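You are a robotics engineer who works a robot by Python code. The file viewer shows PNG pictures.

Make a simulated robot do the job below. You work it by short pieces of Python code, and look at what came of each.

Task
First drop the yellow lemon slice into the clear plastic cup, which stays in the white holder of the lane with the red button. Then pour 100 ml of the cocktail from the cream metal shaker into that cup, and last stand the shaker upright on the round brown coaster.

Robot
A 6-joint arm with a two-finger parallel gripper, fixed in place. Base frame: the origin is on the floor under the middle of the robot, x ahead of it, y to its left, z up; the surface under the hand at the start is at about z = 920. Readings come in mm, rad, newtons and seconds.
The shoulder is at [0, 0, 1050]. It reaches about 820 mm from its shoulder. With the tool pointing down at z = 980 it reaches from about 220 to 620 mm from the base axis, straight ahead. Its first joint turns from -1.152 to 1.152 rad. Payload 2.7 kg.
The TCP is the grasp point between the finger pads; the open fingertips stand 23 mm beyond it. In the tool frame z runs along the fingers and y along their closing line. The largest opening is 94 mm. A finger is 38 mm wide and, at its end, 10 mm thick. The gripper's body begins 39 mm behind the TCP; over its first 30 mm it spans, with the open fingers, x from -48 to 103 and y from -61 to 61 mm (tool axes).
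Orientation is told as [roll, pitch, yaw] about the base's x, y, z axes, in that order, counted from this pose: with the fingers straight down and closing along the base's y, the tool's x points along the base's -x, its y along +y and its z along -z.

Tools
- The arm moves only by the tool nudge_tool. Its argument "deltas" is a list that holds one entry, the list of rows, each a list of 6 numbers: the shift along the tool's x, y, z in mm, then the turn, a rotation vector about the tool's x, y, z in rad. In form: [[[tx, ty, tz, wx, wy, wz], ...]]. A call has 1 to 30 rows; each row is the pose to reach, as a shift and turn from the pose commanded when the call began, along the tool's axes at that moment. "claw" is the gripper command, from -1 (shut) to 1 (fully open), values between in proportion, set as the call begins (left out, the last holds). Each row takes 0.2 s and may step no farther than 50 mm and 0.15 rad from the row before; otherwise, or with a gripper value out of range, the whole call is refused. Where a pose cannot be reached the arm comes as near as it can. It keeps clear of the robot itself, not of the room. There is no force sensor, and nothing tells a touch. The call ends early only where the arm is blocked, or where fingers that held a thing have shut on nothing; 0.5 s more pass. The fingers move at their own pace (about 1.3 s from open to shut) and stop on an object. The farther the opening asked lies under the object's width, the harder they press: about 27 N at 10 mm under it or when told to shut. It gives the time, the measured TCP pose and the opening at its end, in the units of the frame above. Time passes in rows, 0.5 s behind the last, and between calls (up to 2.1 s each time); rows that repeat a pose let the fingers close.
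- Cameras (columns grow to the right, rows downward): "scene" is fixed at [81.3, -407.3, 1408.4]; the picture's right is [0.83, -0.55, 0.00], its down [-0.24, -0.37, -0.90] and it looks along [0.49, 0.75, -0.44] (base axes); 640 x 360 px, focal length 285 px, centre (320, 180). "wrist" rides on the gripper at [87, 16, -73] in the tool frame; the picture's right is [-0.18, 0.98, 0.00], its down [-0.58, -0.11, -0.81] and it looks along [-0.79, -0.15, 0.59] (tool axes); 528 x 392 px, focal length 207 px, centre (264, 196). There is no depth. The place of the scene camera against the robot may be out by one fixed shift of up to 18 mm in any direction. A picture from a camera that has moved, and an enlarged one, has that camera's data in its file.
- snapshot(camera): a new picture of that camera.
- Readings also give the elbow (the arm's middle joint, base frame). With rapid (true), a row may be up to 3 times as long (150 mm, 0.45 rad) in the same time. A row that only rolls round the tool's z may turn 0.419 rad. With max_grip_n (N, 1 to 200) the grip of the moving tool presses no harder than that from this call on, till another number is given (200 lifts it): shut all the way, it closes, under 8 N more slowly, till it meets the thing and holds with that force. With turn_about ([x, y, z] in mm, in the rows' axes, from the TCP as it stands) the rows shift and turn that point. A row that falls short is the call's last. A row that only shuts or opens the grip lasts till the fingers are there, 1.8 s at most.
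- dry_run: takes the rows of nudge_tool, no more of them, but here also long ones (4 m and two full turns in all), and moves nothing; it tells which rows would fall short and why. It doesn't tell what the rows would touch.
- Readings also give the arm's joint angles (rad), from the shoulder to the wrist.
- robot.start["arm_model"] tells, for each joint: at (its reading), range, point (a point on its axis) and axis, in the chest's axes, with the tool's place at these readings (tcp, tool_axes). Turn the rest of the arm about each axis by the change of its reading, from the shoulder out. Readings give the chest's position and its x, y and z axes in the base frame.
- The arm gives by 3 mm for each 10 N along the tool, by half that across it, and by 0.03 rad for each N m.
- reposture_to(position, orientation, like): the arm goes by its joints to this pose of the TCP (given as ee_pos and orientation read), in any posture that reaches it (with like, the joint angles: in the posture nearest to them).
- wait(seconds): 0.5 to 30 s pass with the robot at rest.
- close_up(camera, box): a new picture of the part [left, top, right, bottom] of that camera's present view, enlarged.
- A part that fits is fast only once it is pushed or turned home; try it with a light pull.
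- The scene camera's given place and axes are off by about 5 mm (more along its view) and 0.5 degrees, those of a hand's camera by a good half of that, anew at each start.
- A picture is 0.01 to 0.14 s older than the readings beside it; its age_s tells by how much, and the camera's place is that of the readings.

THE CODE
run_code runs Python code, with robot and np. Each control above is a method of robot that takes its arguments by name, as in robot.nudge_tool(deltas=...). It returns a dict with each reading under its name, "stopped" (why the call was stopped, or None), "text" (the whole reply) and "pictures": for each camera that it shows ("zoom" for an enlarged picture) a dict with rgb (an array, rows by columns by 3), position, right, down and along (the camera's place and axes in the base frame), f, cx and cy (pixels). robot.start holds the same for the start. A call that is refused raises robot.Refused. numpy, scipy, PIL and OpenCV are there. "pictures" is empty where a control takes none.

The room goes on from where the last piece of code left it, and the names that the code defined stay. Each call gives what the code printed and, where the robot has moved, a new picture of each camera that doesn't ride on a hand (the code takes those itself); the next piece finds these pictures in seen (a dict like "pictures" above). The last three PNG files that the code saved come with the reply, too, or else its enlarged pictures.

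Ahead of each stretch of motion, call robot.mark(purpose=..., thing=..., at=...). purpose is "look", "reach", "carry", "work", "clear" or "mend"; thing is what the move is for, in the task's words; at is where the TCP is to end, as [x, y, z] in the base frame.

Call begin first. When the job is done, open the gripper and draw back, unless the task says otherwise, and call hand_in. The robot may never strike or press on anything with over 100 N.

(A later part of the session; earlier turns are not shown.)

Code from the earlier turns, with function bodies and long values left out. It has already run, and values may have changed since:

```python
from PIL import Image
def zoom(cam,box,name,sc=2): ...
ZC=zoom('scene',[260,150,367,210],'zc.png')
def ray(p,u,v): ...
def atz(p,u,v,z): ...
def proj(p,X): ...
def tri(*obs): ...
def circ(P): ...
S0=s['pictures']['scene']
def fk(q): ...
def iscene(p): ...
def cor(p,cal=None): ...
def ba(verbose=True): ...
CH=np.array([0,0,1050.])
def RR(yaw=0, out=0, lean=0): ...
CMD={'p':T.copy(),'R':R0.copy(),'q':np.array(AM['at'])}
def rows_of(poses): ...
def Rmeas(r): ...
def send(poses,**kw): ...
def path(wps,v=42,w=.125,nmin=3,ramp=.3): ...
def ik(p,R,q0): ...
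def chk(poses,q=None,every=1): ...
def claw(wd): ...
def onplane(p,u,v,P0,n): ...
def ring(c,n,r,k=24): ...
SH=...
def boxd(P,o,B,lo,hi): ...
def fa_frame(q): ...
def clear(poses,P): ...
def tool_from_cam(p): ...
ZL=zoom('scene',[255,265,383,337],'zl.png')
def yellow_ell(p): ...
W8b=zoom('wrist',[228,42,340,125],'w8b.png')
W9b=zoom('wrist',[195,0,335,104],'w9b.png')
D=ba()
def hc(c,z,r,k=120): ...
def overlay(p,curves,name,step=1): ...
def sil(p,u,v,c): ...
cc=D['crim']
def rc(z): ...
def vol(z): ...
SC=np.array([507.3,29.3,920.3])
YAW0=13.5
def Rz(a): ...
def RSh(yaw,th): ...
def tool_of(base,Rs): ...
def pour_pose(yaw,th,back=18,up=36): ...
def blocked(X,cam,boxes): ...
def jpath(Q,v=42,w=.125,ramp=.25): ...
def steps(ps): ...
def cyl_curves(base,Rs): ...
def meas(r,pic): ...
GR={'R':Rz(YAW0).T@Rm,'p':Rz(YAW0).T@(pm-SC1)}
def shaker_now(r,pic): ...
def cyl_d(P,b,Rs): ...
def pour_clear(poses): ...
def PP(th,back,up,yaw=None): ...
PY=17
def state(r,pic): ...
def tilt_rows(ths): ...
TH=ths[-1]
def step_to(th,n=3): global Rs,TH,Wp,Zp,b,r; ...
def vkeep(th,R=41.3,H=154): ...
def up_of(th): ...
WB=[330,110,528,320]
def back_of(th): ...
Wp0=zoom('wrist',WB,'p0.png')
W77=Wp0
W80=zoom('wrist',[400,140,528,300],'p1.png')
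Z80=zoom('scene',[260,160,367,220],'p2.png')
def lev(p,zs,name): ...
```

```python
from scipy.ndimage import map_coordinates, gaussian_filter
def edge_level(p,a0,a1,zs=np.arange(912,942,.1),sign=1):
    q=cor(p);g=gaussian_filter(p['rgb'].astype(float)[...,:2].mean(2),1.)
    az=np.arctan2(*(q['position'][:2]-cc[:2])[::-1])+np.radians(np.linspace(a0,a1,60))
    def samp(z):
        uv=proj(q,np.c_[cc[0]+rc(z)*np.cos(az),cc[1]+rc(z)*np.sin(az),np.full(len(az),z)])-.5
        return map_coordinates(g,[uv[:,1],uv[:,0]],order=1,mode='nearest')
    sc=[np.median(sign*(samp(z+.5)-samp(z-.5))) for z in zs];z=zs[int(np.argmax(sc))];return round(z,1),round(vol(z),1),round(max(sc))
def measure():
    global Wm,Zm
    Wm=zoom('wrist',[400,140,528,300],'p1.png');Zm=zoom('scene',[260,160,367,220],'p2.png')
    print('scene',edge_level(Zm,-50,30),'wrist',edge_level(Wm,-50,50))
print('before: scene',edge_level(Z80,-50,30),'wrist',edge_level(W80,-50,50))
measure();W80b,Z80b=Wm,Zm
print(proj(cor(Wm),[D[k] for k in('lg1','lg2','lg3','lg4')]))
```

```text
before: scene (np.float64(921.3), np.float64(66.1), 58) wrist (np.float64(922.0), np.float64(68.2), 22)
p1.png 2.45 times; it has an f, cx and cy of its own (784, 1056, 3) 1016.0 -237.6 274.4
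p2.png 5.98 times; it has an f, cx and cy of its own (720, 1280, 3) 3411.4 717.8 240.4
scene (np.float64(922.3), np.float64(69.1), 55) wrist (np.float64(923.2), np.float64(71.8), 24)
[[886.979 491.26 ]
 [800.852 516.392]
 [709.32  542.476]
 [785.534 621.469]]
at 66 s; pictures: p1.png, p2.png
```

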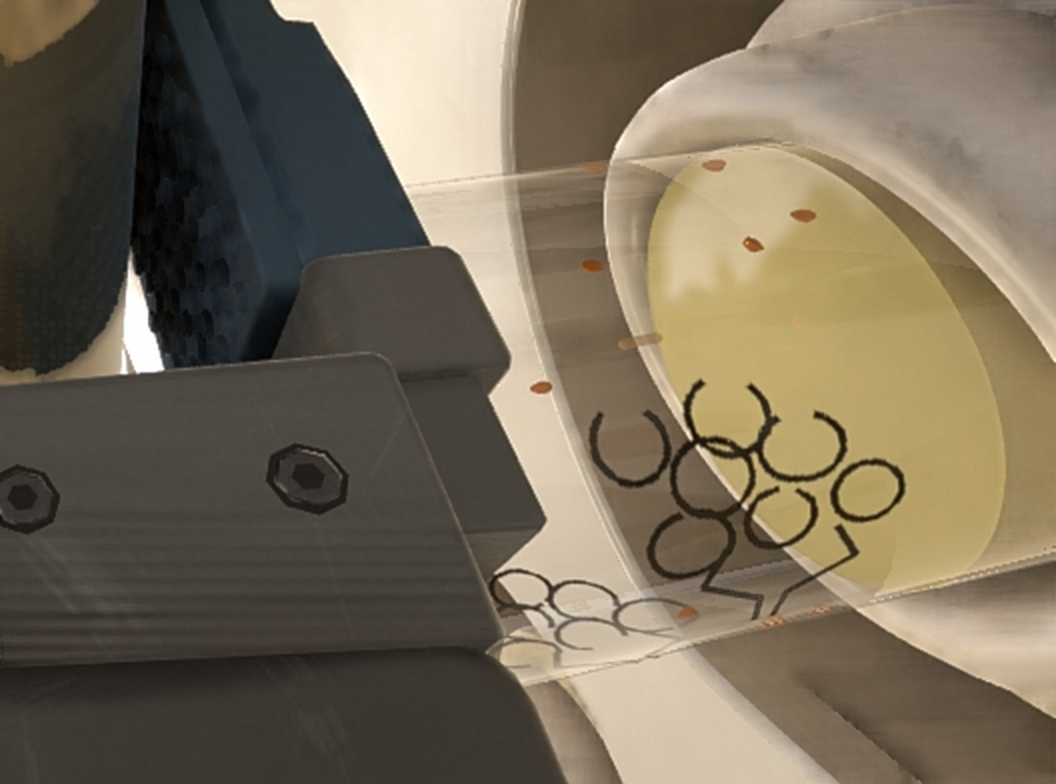

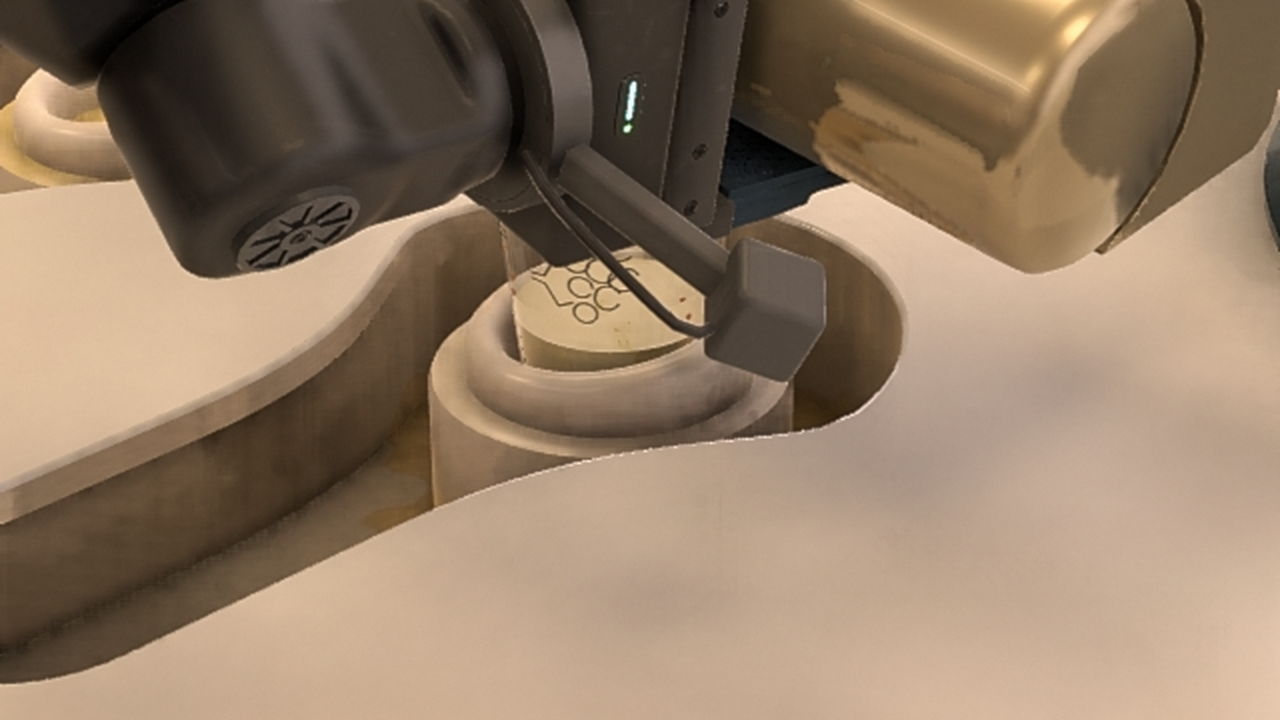

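```python
r=send(tilt_rows(np.linspace(TH,82.3,7)[1:]));TH=82.3
measure();b,Rs=state(r,Wm)
```

```text
t 70.2 pos [578.7, 286.5, 1050.3] err [-0.8 -0.3 -0.9] fk err [-1.4  0.4 -0.1] rot err [-0.001 -0.002 -0.   ] w 86.1 q [-0.66, 0.771, 0.0, 1.466, 0.845, -0.836, -2.066] stopped None
p1.png 2.45 times; it has an f, cx and cy of its own (784, 1056, 3) 1016.0 -237.6 274.4
p2.png 5.98 times; it has an f, cx and cy of its own (720, 1280, 3) 3411.4 717.8 240.4
scene (np.float64(929.6), np.float64(91.5), 29) wrist (np.float64(927.6), np.float64(85.3), 22)
tilt 82.3 lip fwd/left/up [ -0.8 -12.6  28.5]
at 72 s; pictures: scene, p1.png, p2.png
```

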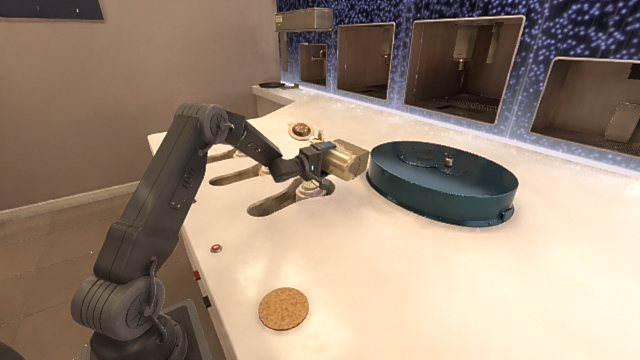

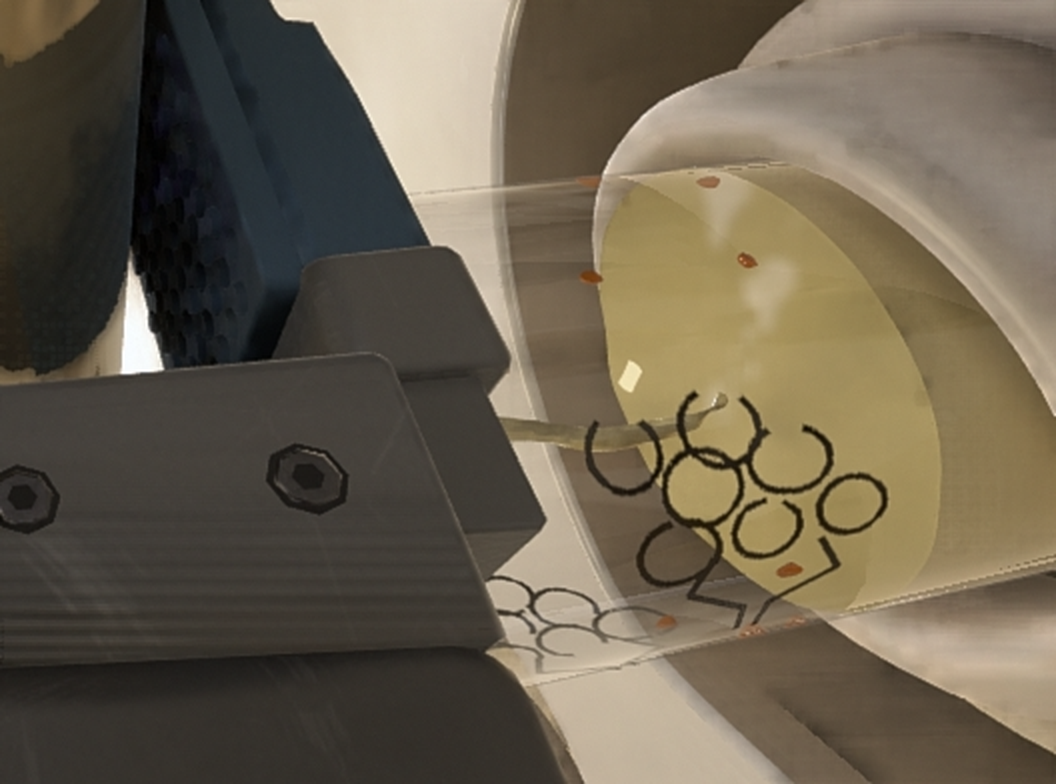

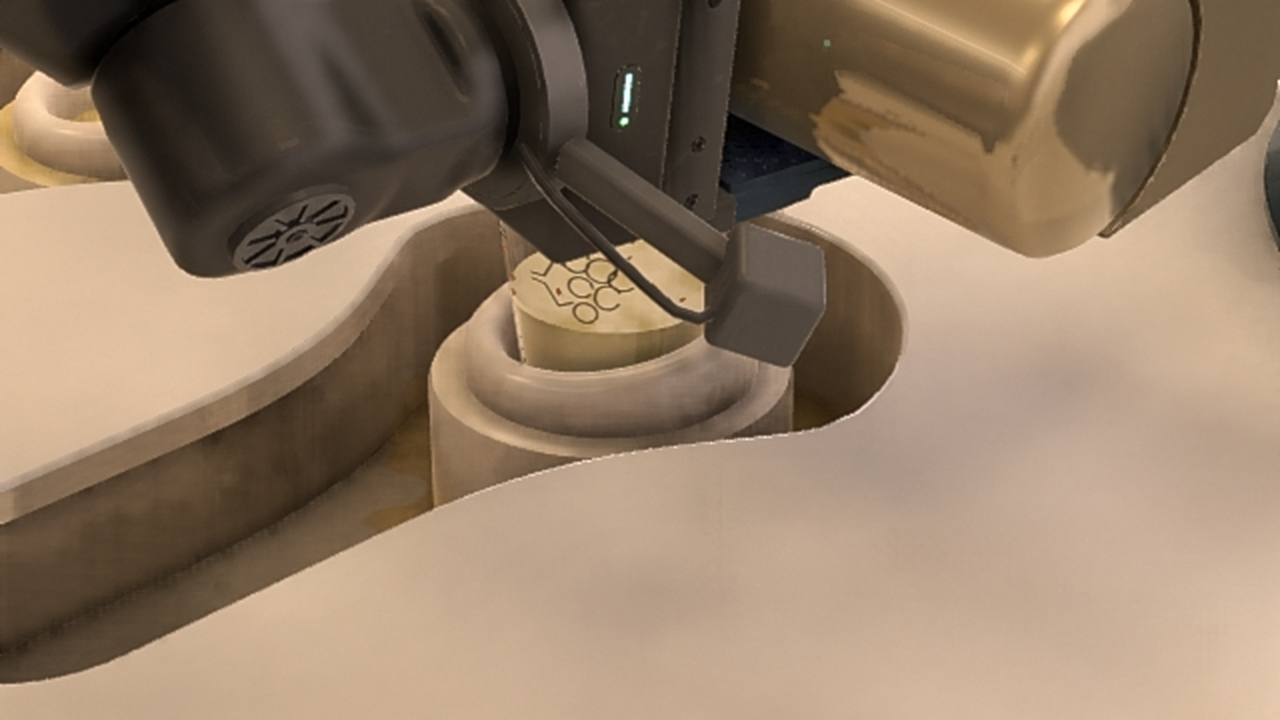

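```python
measure();W82,Z82=Wm,Zm
```

```text
p1.png 2.45 times; it has an f, cx and cy of its own (784, 1056, 3) 1016.0 -237.6 274.4
p2.png 5.98 times; it has an f, cx and cy of its own (720, 1280, 3) 3411.4 717.8 240.4
scene (np.float64(931.6), np.float64(97.9), 46) wrist (np.float64(931.9), np.float64(98.9), 29)
at 76 s; pictures: p1.png, p2.png
```

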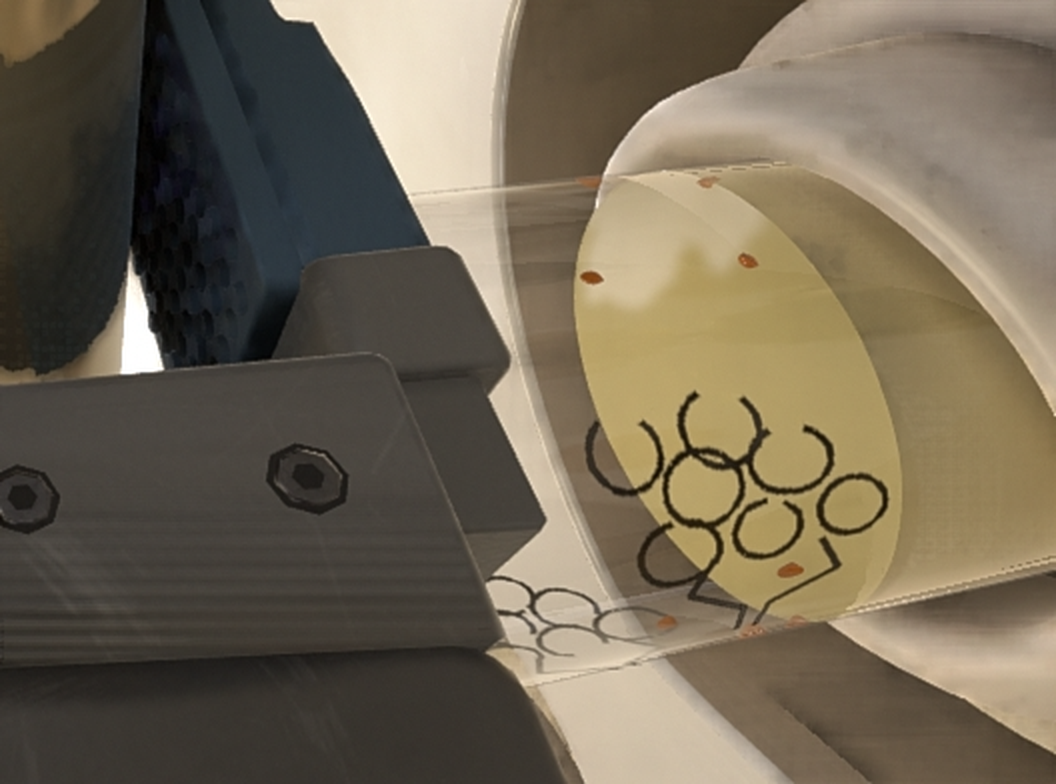

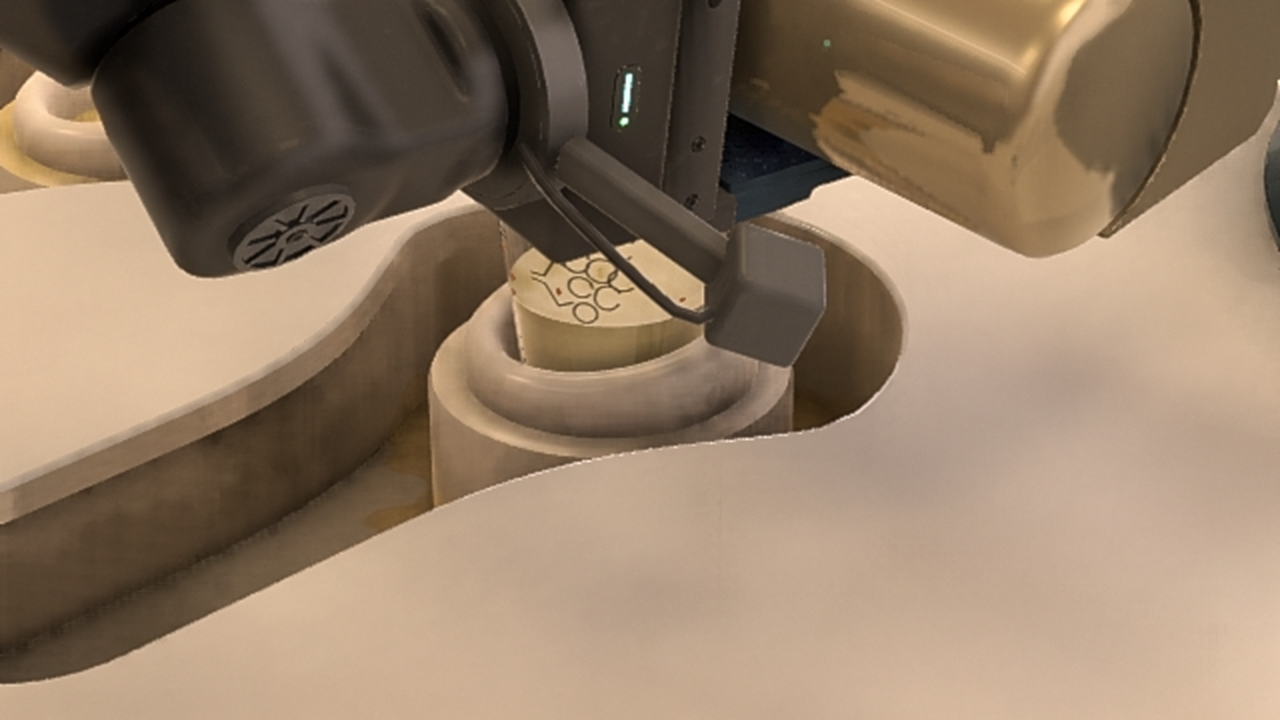

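```python
measure()
Wz=zoom('wrist',[440,165,528,275],'wz.png')
pts=[(573,300),(582,235),(605,192),(650,173),(720,186),(785,230),(840,300),(880,380),(901,470),(898,550),(875,600),(590,390),(620,460),(665,535),(720,595),(770,618)]
for z in (929,930,931,932,933): print(z,circ([atz(cor(W82),u,v,z) for u,v in pts]))
print(proj(cor(W82),[D[k] for k in('lg1','lg2','lg3','lg4')]))
print([sil(W82,u,v,cc) for u,v in [(420,193),(560,181),(760,163),(560,682),(700,648),(900,598),(1040,562)]])
Image.fromarray(Zm['rgb']).crop((460,190,760,390)).resize((1200,800),Image.LANCZOS).save('o2.png')
```

```text
p1.png 2.45 times; it has an f, cx and cy of its own (784, 1056, 3) 1016.0 -237.6 274.4
p2.png 5.98 times; it has an f, cx and cy of its own (720, 1280, 3) 3411.4 717.8 240.4
scene (np.float64(931.8), np.float64(98.6), 41) wrist (np.float64(932.8), np.float64(101.8), 24)
wz.png 3.56 times; it has an f, cx and cy of its own (784, 1056, 3) 1477.8 -825.6 221.0
929 [570.8 369.2  33.9   0.4]
930 [570.1 367.3  33.5   0.4]
931 [569.5 365.5  33.2   0.4]
932 [568.8 363.6  32.8   0.4]
933 [568.2 361.8  32.4   0.4]
[[873.223 505.587]
 [789.76  528.351]
 [700.727 552.026]
 [769.216 631.137]]
[(np.float64(962.1), np.float64(37.3)), (np.float64(943.4), np.float64(34.9)), (np.float64(918.4), np.float64(31.7)), (np.float64(964.2), np.float64(35.3)), (np.float64(946.5), np.float64(32.9)), (np.float64(922.4), np.float64(29.4)), (np.float64(906.2), np.float64(26.9))]
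at 80 s; pictures: p2.png, wz.png, o2.png
```

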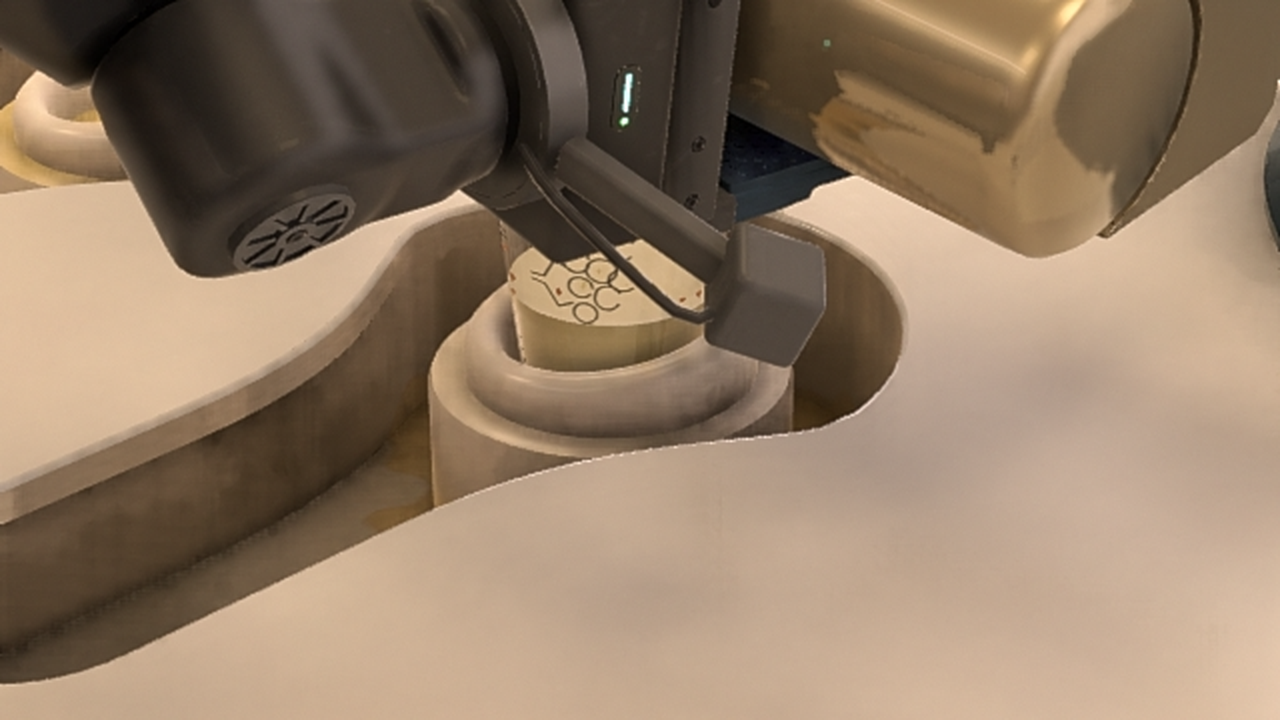

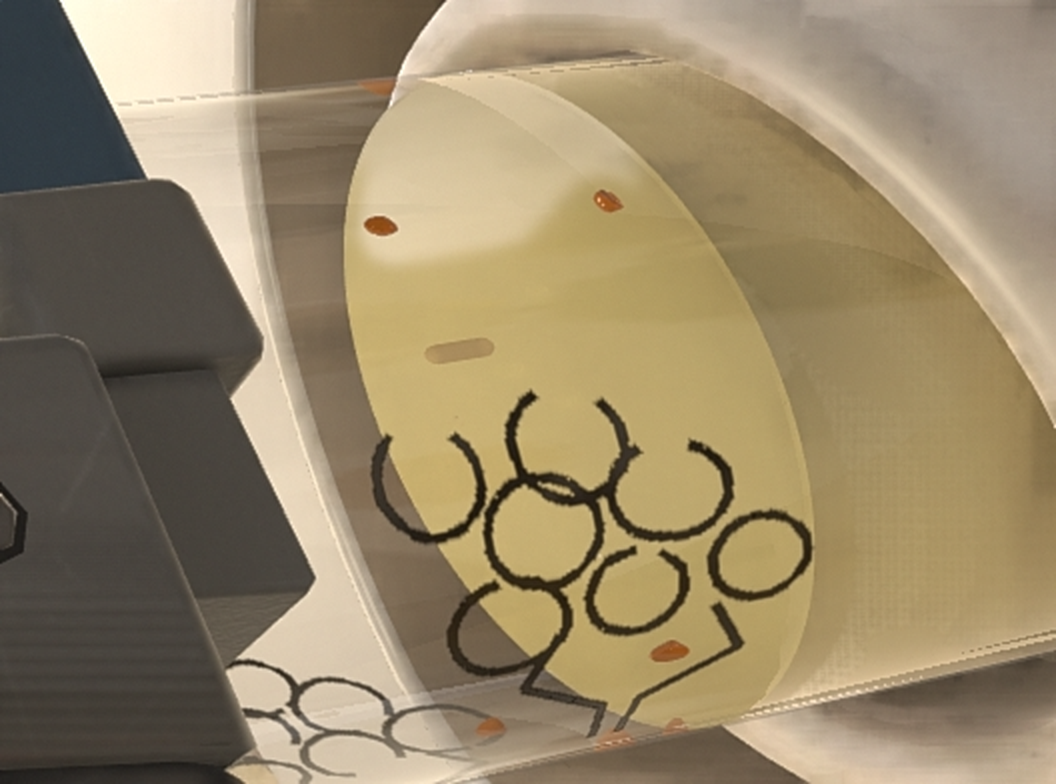

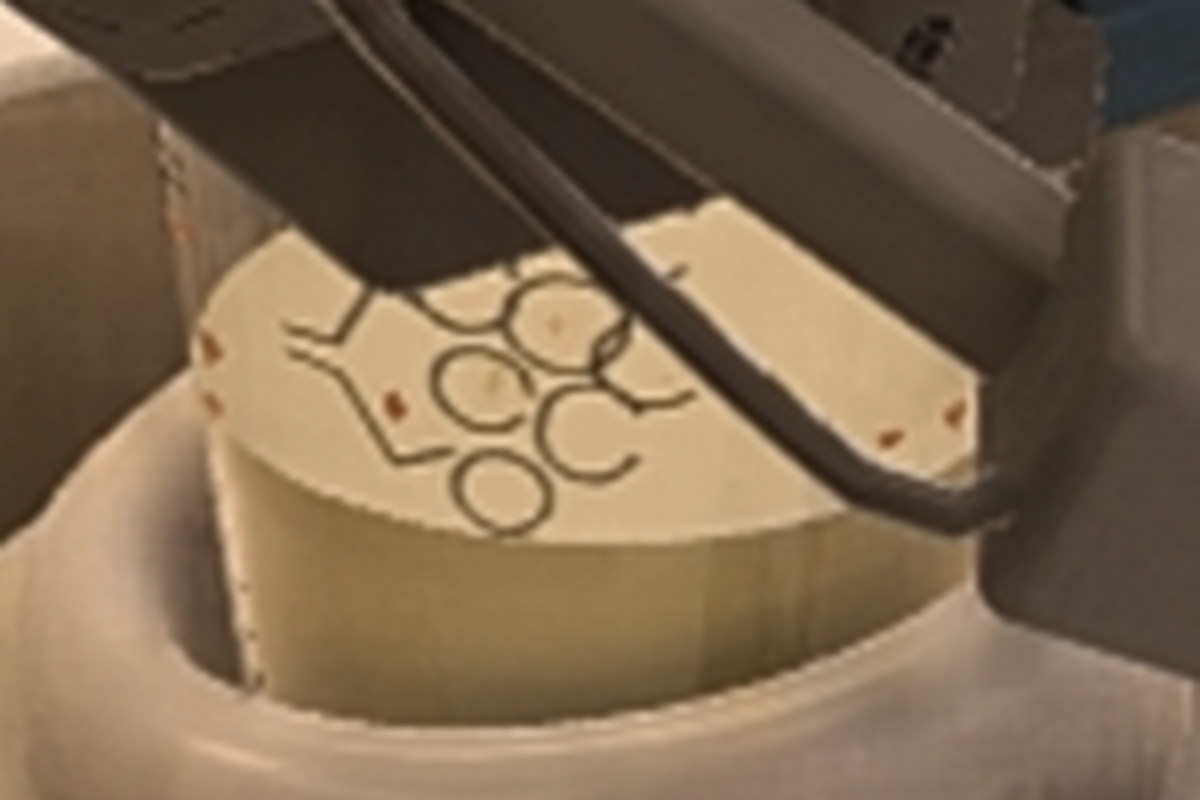

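```python
def show(p,box,name,sc):
    a=p['rgb'][box[1]:box[3],box[0]:box[2]].astype(float);lo,hi=np.percentile(a,[1,99]);a=np.clip((a-lo)/(hi-lo)*255,0,255).astype(np.uint8)
    Image.fromarray(a).resize((a.shape[1]*sc,a.shape[0]*sc),Image.LANCZOS).save(name)
show(ZC,(460,270,760,510),'o1.png',4)
print('W8b L',[sil(W8b,u,v,cc) for u,v in [(124,775),(138,620),(160,450),(194,265)]]);print('W8b R',[sil(W8b,u,v,cc) for u,v in [(845,715),(806,590),(768,480),(700,290)]])
print('W9b L',[sil(W9b,u,v,cc) for u,v in [(100,775),(122,615),(155,420),(190,230)]]);print('W9b R',[sil(W9b,u,v,cc) for u,v in [(935,725),(875,530),(820,390),(745,195)]])
Zm=zoom('scene',[260,160,367,220],'p2.png');print(edge_level(Zm,-50,30))
```

```text
W8b L [(np.float64(963.7), np.float64(37.0)), (np.float64(944.3), np.float64(34.9)), (np.float64(921.6), np.float64(31.8)), (np.float64(895.1), np.float64(26.9))]
W8b R [(np.float64(968.0), np.float64(37.1)), (np.float64(952.3), np.float64(35.3)), (np.float64(937.6), np.float64(33.2)), (np.float64(910.5), np.float64(29.2))]
W9b L [(np.float64(964.8), np.float64(36.1)), (np.float64(947.0), np.float64(34.3)), (np.float64(922.9), np.float64(31.3)), (np.float64(896.8), np.float64(27.8))]
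W9b R [(np.float64(968.2), np.float64(38.1)), (np.float64(946.1), np.float64(35.9)), (np.float64(927.9), np.float64(33.1)), (np.float64(900.0), np.float64(28.9))]
p2.png 5.98 times; it has an f, cx and cy of its own (720, 1280, 3) 3411.4 717.8 240.4
(np.float64(932.3), np.float64(100.2), 42)
at 83 s; pictures: o1.png, p2.png
```

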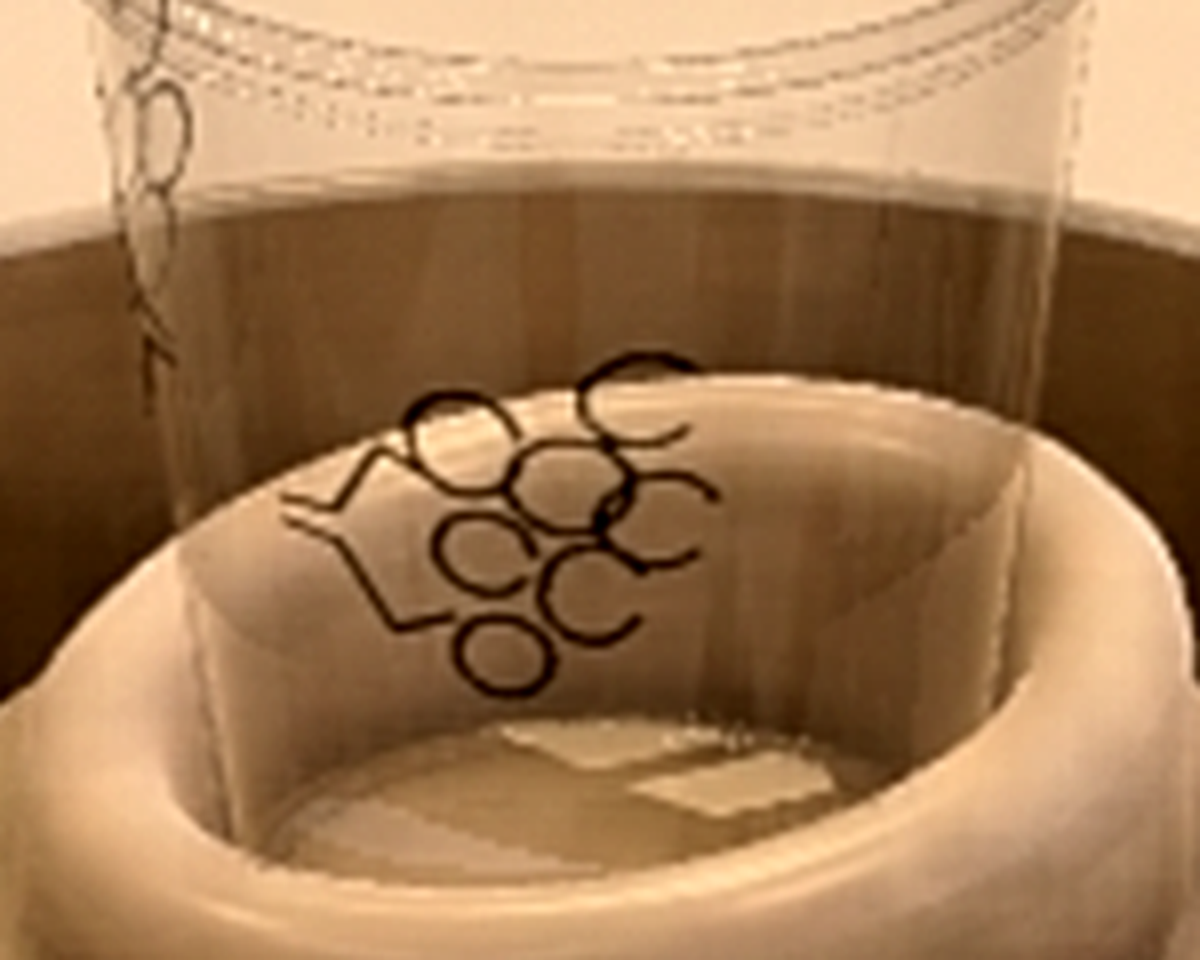

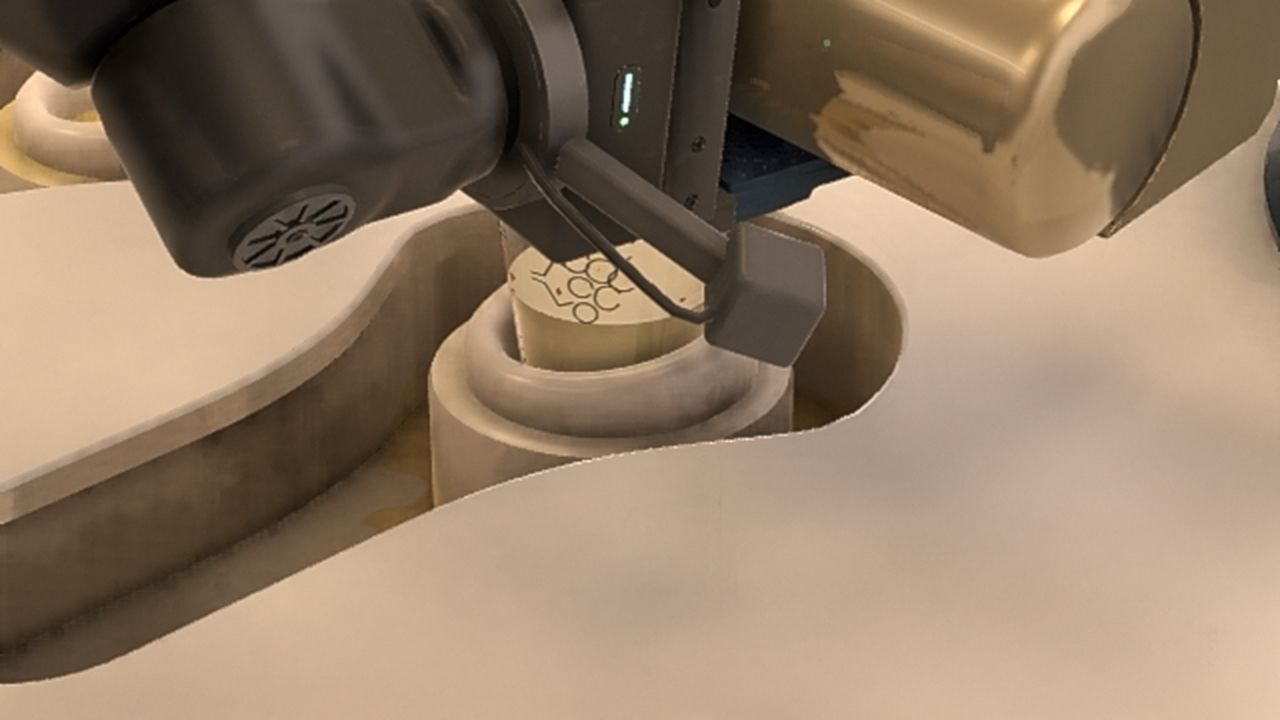

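```python
r=send(tilt_rows(np.linspace(TH,83.0,4)[1:]));TH=83.0
for i in range(4):
    Zm=zoom('scene',[260,160,367,220],'p2.png');print(edge_level(Zm,-50,30))
measure();b,Rs=state(r,Wm)
```

```text
t 86.2 pos [578.9, 286.9, 1051.8] err [-0.5 -0.3 -0.1] fk err [-0.8  0.6 -0.2] rot err [-0.003  0.001 -0.001] w 86.1 q [-0.66, 0.771, 0.0, 1.463, 0.846, -0.833, -2.082] stopped None
p2.png 5.98 times; it has an f, cx and cy of its own (720, 1280, 3) 3411.4 717.8 240.4
(np.float64(933.3), np.float64(103.4), 43)
p2.png 5.98 times; it has an f, cx and cy of its own (720, 1280, 3) 3411.4 717.8 240.4
(np.float64(934.0), np.float64(105.7), 45)
p2.png 5.98 times; it has an f, cx and cy of its own (720, 1280, 3) 3411.4 717.8 240.4
(np.float64(934.4), np.float64(107.0), 41)
p2.png 5.98 times; it has an f, cx and cy of its own (720, 1280, 3) 3411.4 717.8 240.4
(np.float64(934.5), np.float64(107.4), 40)
p1.png 2.45 times; it has an f, cx and cy of its own (784, 1056, 3) 1016.0 -237.6 274.4
p2.png 5.98 times; it has an f, cx and cy of its own (720, 1280, 3) 3411.4 717.8 240.4
scene (np.float64(935.5), np.float64(110.6), 29) wrist (np.float64(937.5), np.float64(117.3), 31)
tilt 83.04 lip fwd/left/up [ -0.6 -12.1  28.7]
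at 92 s; pictures: scene, p1.png, p2.png
```

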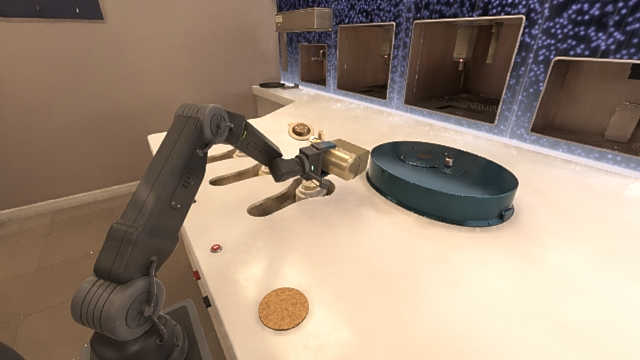

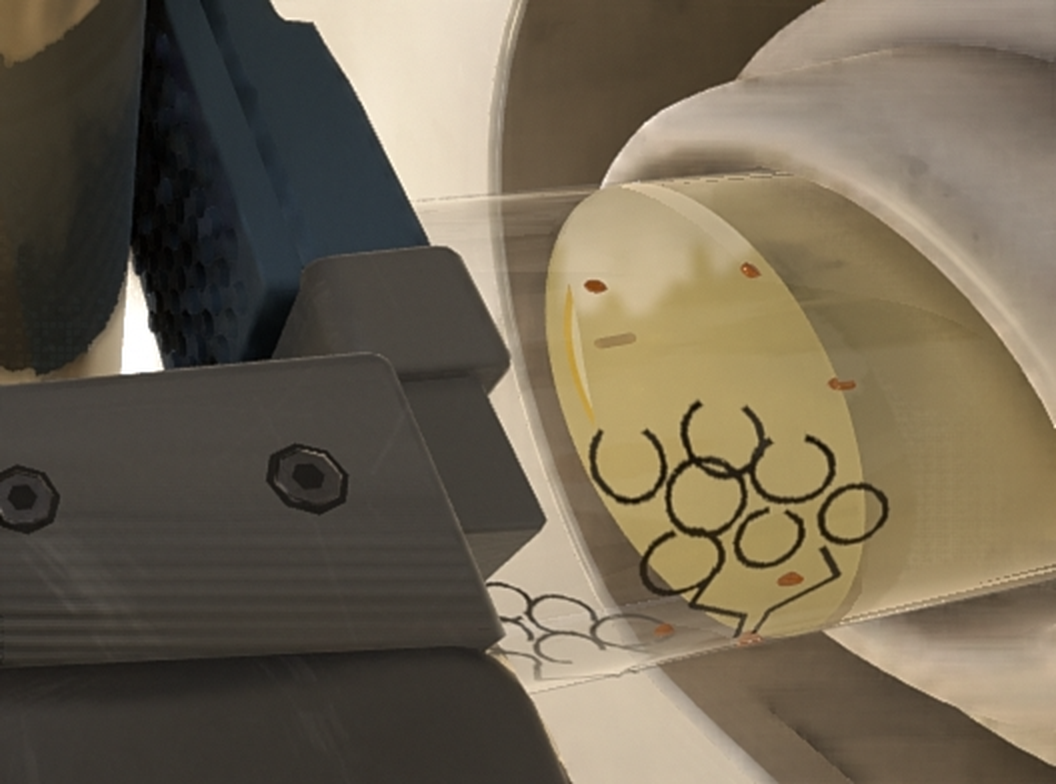

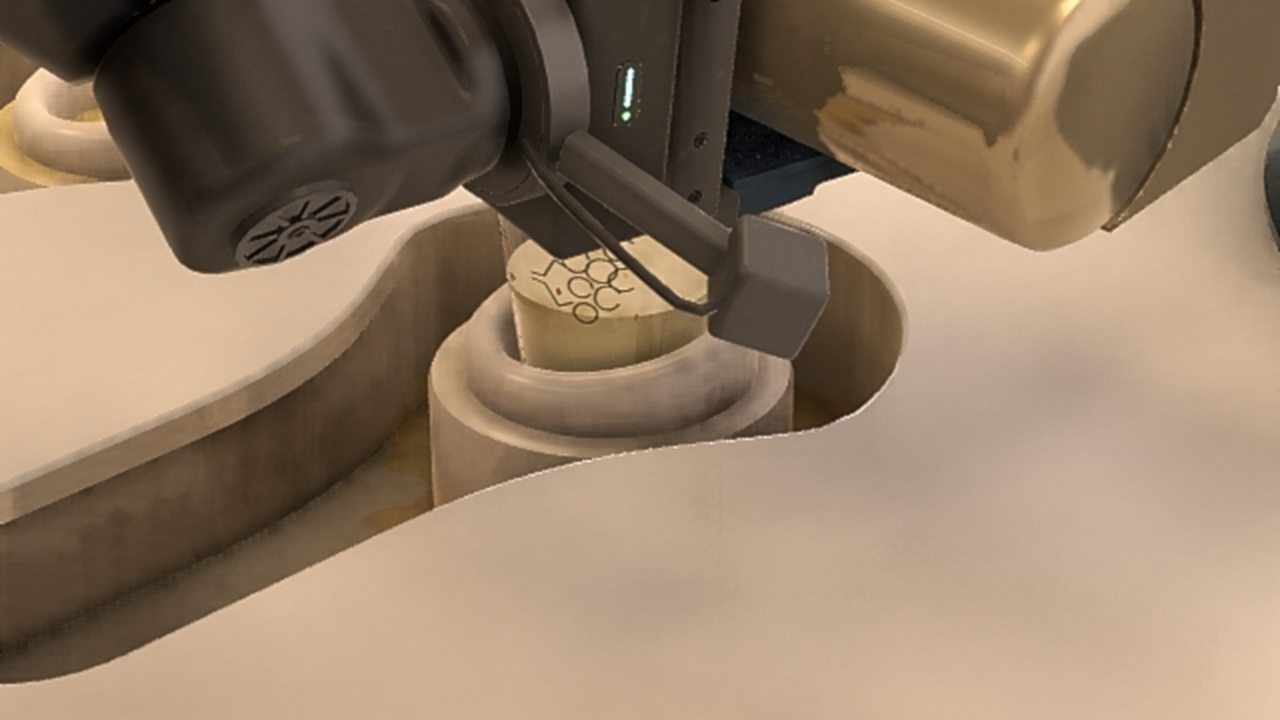

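```python
def back_of(th): return float(np.interp(th,[53,64,75],[21,17,13]))
ps=tilt_rows([81.5,78.5,75,71,67,62.5,58,53])
ps=[(p+[0,0,min(i,3)*1.0],R) for i,(p,R) in enumerate(ps)]
ps+=[(np.array(p,float),PP(t,0,0)[1]) for p,t in [([583,267,1044],47),([581,261,1047],41),([577,253,1050],34.5),([571,243,1053],28),([563,231,1055],21.5),([553,218,1056],15.5),([542,205,1057],10),([531,193,1057],5.5),([523,184,1057],2.3),([518,179,1057],.6),([516,177,1057],0)]]
r=send(ps)
ZF1=zoom('scene',[260,150,367,210],'p2.png')
W17=zoom('wrist',[0,0,528,392],'w17.png');b,Rs=shaker_now(r,W17);print(b,Rs[:,2])
overlay(W17,cyl_curves(b,Rs),'o1.png')
```

```text
t 98.9 pos [514.7, 177.9, 1055.5] err [-1.3  0.9 -1.5] fk err [-0.5  0.5 -0.9] rot err [ 0.001 -0.002  0.   ] w 86.1 q [-0.471, 0.426, 0.0, 2.019, 0.276, -0.667, -0.178] stopped None
p2.png 5.98 times; it has an f, cx and cy of its own (720, 1280, 3) 3411.4 717.8 360.0
w17.png 1.00 times; it has an f, cx and cy of its own (784, 1056, 3) 414.6 528.0 392.0
[526.381 181.146 957.037] [-0.003 -0.002  1.   ]
at 99 s; pictures: scene, p2.png, w17.png, o1.png
```

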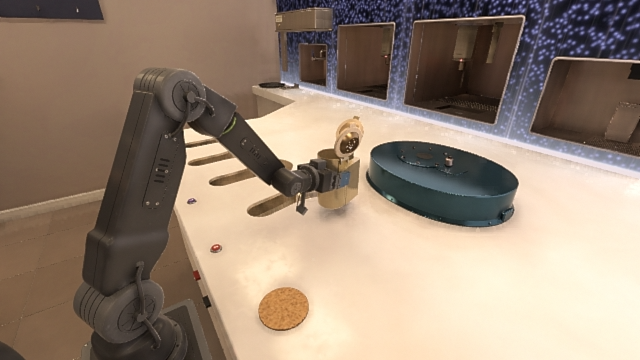

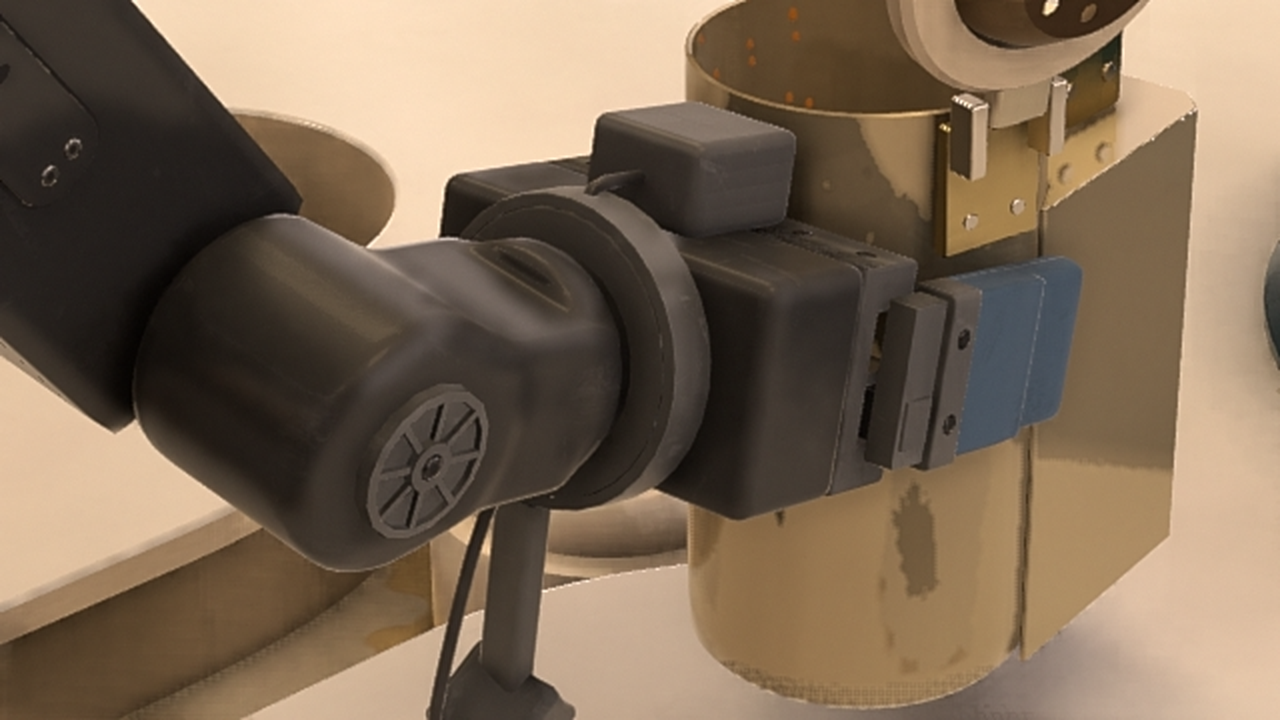

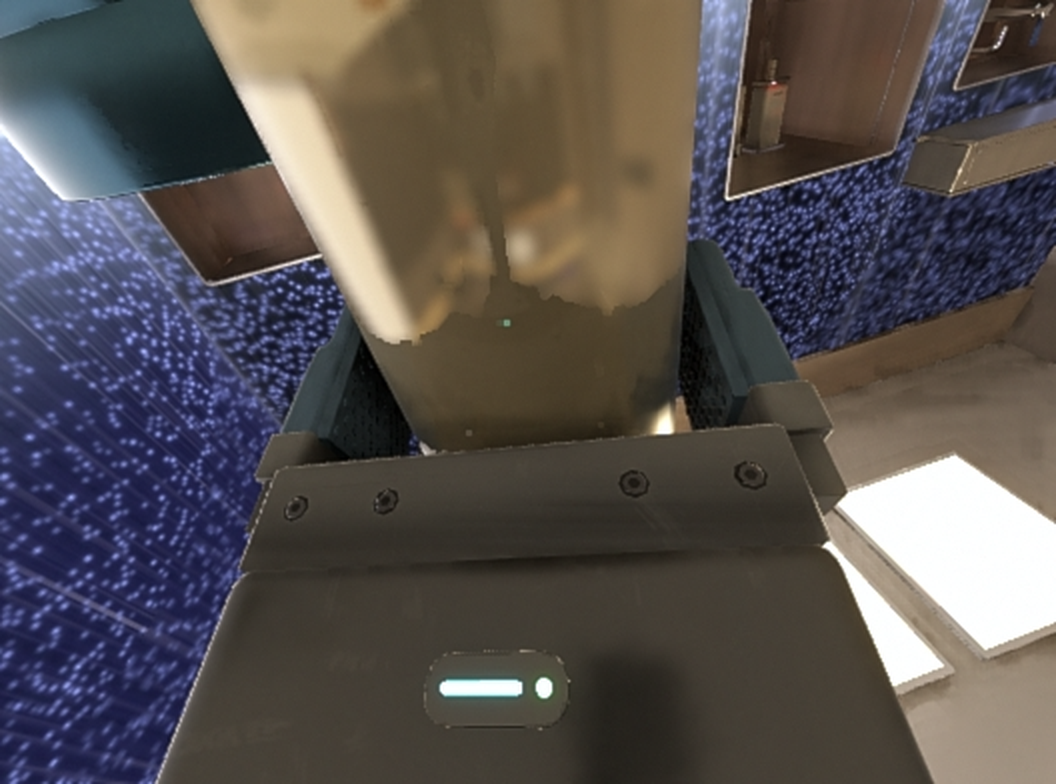

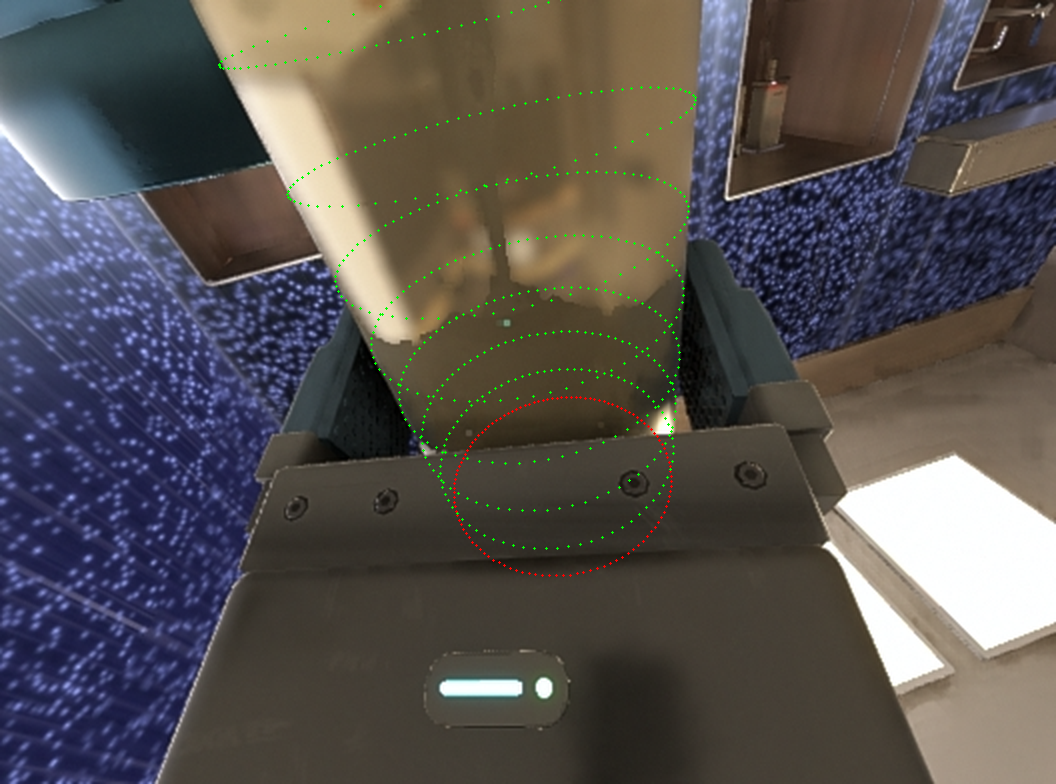

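```python
ktop=[(35,450),(60,362),(125,285),(215,236),(315,221),(410,240),(485,287),(528,350),(539,415),(515,500),(450,578),(360,630),(265,645),(170,630),(90,578),(47,515)]
for z in (924,925,926): print(z,circ([atz(cor(ZL),u,v,z) for u,v in ktop]))
KC=circ([atz(cor(ZL),u,v,925) for u,v in ktop])
print('side',[(z,round(np.linalg.norm(atz(cor(ZL),265,661,z)[:2]-KC[:2]),1)) for z in (922,921,920,919)])
print('counter edge',[atz(cor(S0),u,v,920).round() for u,v in [(236,358),(205,285),(180,225)]],'red button',atz(cor(S0),216,248,922).round())
SHL=(np.vstack([SH,ring(np.array([590,50,1122.]),[-.7,-.17,.68],45),[D['tabL'],D['tabR']]])-SC)@Rz(YAW0)
SHL=np.vstack([SHL,[[x,y,z] for x in(50,97) for y in(-40,40) for z in(0,60,130)]])
def place_pose(yaw,off=12,dz=0,back=0):
    Rs=Rz(yaw);base=np.r_[KC[:2],925+dz]-(off+back)*Rs[:,0];return tool_of(base,Rs)
def arm_clear(q,P):
    o,B=fa_frame(q);el=fk(q)[2][3];ua=el-CH;ua/=np.linalg.norm(ua);lat=np.array([np.sin(q[0]),np.cos(q[0]),0])
    return dict(fa=round(boxd(P,o,B,[-220,30,-36],[33,75,36])),el=round(boxd(P,o,B,[-360,0,-55],[-220,97,40])),ua=round(boxd(P,CH,np.c_[ua,lat,np.cross(ua,lat)],[-60,-50,-55],[340,50,55])))
for yaw in (-100,-90,-80,55,60,65,70,75,80,90):
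    out=[]
    for bk in (0,80):
        p,R=place_pose(yaw,back=bk);q,e=ik(p,R,[.6,.4,0,2.3,-1.9,-1.6,1] if yaw>0 else [-.7,.3,0,2.4,1.9,-1.6,-1]);out.append((q.round(2),round(e,1)))
    Rs=Rz(yaw);P=np.r_[KC[:2],925]-12*Rs[:,0]+SHL@Rs.T
    print(yaw,*out,arm_clear(out[0][0],P))
```

```text
924 [243.3 -50.4  49.9   0.3]
925 [242.9 -51.2  49.8   0.3]
926 [242.6 -51.9  49.7   0.3]
side [(922, np.float64(50.8)), (921, np.float64(50.1)), (920, np.float64(49.4)), (919, np.float64(48.7))]
counter edge [array([129., -94., 920.]), array([127.,  99., 920.]), array([124., 368., 920.])] red button [181. 207. 922.]
-100 (array([-0.37,  0.38,  0.  ,  2.19,  2.15, -1.66, -0.48]), np.float64(0.0)) (array([-0.55,  0.48,  0.  ,  2.01,  2.3 , -1.79, -0.48]), np.float64(0.0)) {'fa': 61, 'el': 73, 'ua': 30}
-90 (array([-0.44,  0.32,  0.  ,  2.28,  2.06, -1.59, -0.48]), np.float64(0.0)) (array([-0.64,  0.41,  0.  ,  2.13,  2.23, -1.72, -0.47]), np.float64(0.0)) {'fa': 70, 'el': 88, 'ua': 40}
-80 (array([-0.5 ,  0.27,  0.  ,  2.38,  1.97, -1.52, -0.47]), np.float64(0.0)) (array([-0.74,  0.34,  0.  ,  2.25,  2.17, -1.65, -0.45]), np.float64(0.0)) {'fa': 77, 'el': 102, 'ua': 53}
55 (array([ 1.08,  0.28,  0.  ,  2.57, -2.16, -1.5 ,  0.27]), np.float64(23.2)) (array([ 1.12,  0.31,  0.  ,  2.49, -2.22, -1.51,  0.31]), np.float64(64.0)) {'fa': 109, 'el': 158, 'ua': 117}
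60 (array([ 1.07,  0.28,  0.  ,  2.57, -2.19, -1.51,  0.25]), np.float64(10.7)) (array([ 1.12,  0.35,  0.  ,  2.41, -2.3 , -1.56,  0.32]), np.float64(54.2)) {'fa': 107, 'el': 163, 'ua': 118}
65 (array([ 1.05,  0.29,  0.  ,  2.56, -2.22, -1.52,  0.24]), np.float64(0.0)) (array([ 1.12,  0.39,  0.  ,  2.34, -2.37, -1.61,  0.31]), np.float64(43.0)) {'fa': 103, 'el': 164, 'ua': 117}
70 (array([ 1.02,  0.32,  0.  ,  2.5 , -2.28, -1.55,  0.25]), np.float64(0.0)) (array([ 1.12,  0.43,  0.  ,  2.28, -2.43, -1.66,  0.31]), np.float64(30.5)) {'fa': 102, 'el': 161, 'ua': 116}
75 (array([ 0.99,  0.35,  0.  ,  2.45, -2.33, -1.58,  0.26]), np.float64(0.0)) (array([ 1.12,  0.46,  0.  ,  2.22, -2.48, -1.7 ,  0.29]), np.float64(17.0)) {'fa': 101, 'el': 158, 'ua': 114}
80 (array([ 0.96,  0.37,  0.  ,  2.4 , -2.38, -1.61,  0.26]), np.float64(0.0)) (array([ 1.12,  0.49,  0.  ,  2.17, -2.53, -1.74,  0.28]), np.float64(2.6)) {'fa': 100, 'el': 156, 'ua': 112}
90 (array([ 0.9 ,  0.42,  0.  ,  2.3 , -2.48, -1.68,  0.26]), np.float64(0.0)) (array([ 1.03,  0.55,  0.  ,  2.05, -2.6 , -1.81,  0.28]), np.float64(0.0)) {'fa': 97, 'el': 149, 'ua': 108}
at 99 s; pictures: none, as the robot has not moved
```

```python
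KY=-80
pe,Re=place_pose(KY,dz=10)
w0=CMD['p']-172*CMD['R'][:,2];w1=pe-172*Re[:,2]
n=20;tt=np.linspace(0,1,1001);vel=np.sin(np.minimum(1,np.minimum(tt,1-tt)/.28)*np.pi/2)**2;sv=np.cumsum(vel);sv/=sv[-1]
ps=[]
for u in np.interp(np.arange(1,n+1)/n,tt,sv):
    R=Rz(PY+(KY-PY)*u)@GR['R'];w=w0+(w1-w0)*u;w[2]=w0[2]+(w1[2]-w0[2])*u**4;ps.append((w+172*R[:,2],R))
steps(ps);q=CMD['q']
for p,R in ps[::2]+ps[-1:]:
    q,e=ik(p,R,q);Rs=R@GR['R'].T;print(p.round(),q.round(2),round(e,1),arm_clear(q,p-Rs@GR['p']+SHL@Rs.T),'cam',(p+R@[113,16,-79]).round())
t=robot.dry_run(deltas=[rows_of(ps+[place_pose(KY),place_pose(KY,back=40),place_pose(KY,back=80,dz=15)])])['text'];print(t);assert t.startswith('every')
robot.mark(purpose='carry',thing='cream metal shaker',at=[float(a) for a in place_pose(KY)[0].round()])
r=send(ps)
ZK2=zoom('scene',[180,200,436,344],'zk2.png')
ZF1=zoom('scene',[260,150,367,210],'p2.png');print(edge_level(ZF1,-50,50))
W18=zoom('wrist',[0,0,528,392],'w18.png');b,Rs=shaker_now(r,W18);print(b,Rs[:,2])
```

```text
20 max step 28.9 0.118
[ 516.  177. 1057.] [-0.47  0.42  0.    2.02  0.28 -0.66 -0.19] 0.0 {'fa': 91, 'el': 259, 'ua': 315} cam [413. 163. 965.]
[ 513.  166. 1057.] [-0.47  0.41  0.    2.02  0.4  -0.67 -0.26] 0.0 {'fa': 90, 'el': 256, 'ua': 310} cam [409. 159. 965.]
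[ 501.  135. 1057.] [-0.48  0.38  0.    2.04  0.68 -0.72 -0.44] 0.0 {'fa': 89, 'el': 246, 'ua': 296} cam [398. 148. 965.]
[ 477.   98. 1057.] [-0.48  0.34  0.    2.07  0.97 -0.83 -0.6 ] 0.0 {'fa': 89, 'el': 230, 'ua': 272} cam [380. 134. 964.]
[ 445.   61. 1056.] [-0.48  0.3   0.    2.12  1.2  -0.97 -0.68] 0.0 {'fa': 91, 'el': 208, 'ua': 241} cam [359. 119. 964.]
[ 404.   29. 1055.] [-0.48  0.27  0.    2.17  1.39 -1.13 -0.7 ] 0.0 {'fa': 95, 'el': 182, 'ua': 205} cam [334. 105. 962.]
[ 356.    3. 1051.] [-0.49  0.24  0.    2.23  1.57 -1.28 -0.68] 0.0 {'fa': 94, 'el': 153, 'ua': 162} cam [305.  93. 959.]
[ 302.  -17. 1045.] [-0.5   0.23  0.    2.3   1.75 -1.42 -0.62] 0.0 {'fa': 84, 'el': 124, 'ua': 112} cam [274.  83. 953.]
[ 257.  -26. 1037.] [-0.5   0.23  0.    2.35  1.91 -1.51 -0.54] 0.0 {'fa': 76, 'el': 105, 'ua': 70} cam [248.  77. 945.]
[ 240.  -28. 1034.] [-0.5   0.23  0.    2.37  1.96 -1.54 -0.51] 0.0 {'fa': 74, 'el': 99, 'ua': 55} cam [238.  75. 941.]
[ 239.  -28. 1034.] [-0.5   0.23  0.    2.37  1.97 -1.54 -0.51] 0.0 {'fa': 74, 'el': 99, 'ua': 54} cam [237.  75. 941.]
every row is in reach
t 103.1 pos [237.0, -28.4, 1034.1] err [-1.8 -0.2  0.5] fk err [-1.3  1.5  1.3] rot err [ 0.005 -0.002  0.001] w 86.1 q [-0.51, 0.22, 0.0, 2.377, 1.972, -1.541, -0.508] stopped None
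zk2.png 2.50 times; it has an f, cx and cy of its own (720, 1280, 3) 1425.8 700.0 -100.0
p2.png 5.98 times; it has an f, cx and cy of its own (720, 1280, 3) 3411.4 717.8 360.0
(np.float64(935.5), np.float64(110.6), 41)
w18.png 1.00 times; it has an f, cx and cy of its own (784, 1056, 3) 414.6 528.0 392.0
[239.603 -38.203 935.641] [-0.002 -0.004  1.   ]
at 103 s; pictures: scene, zk2.png, p2.png, w18.png
```

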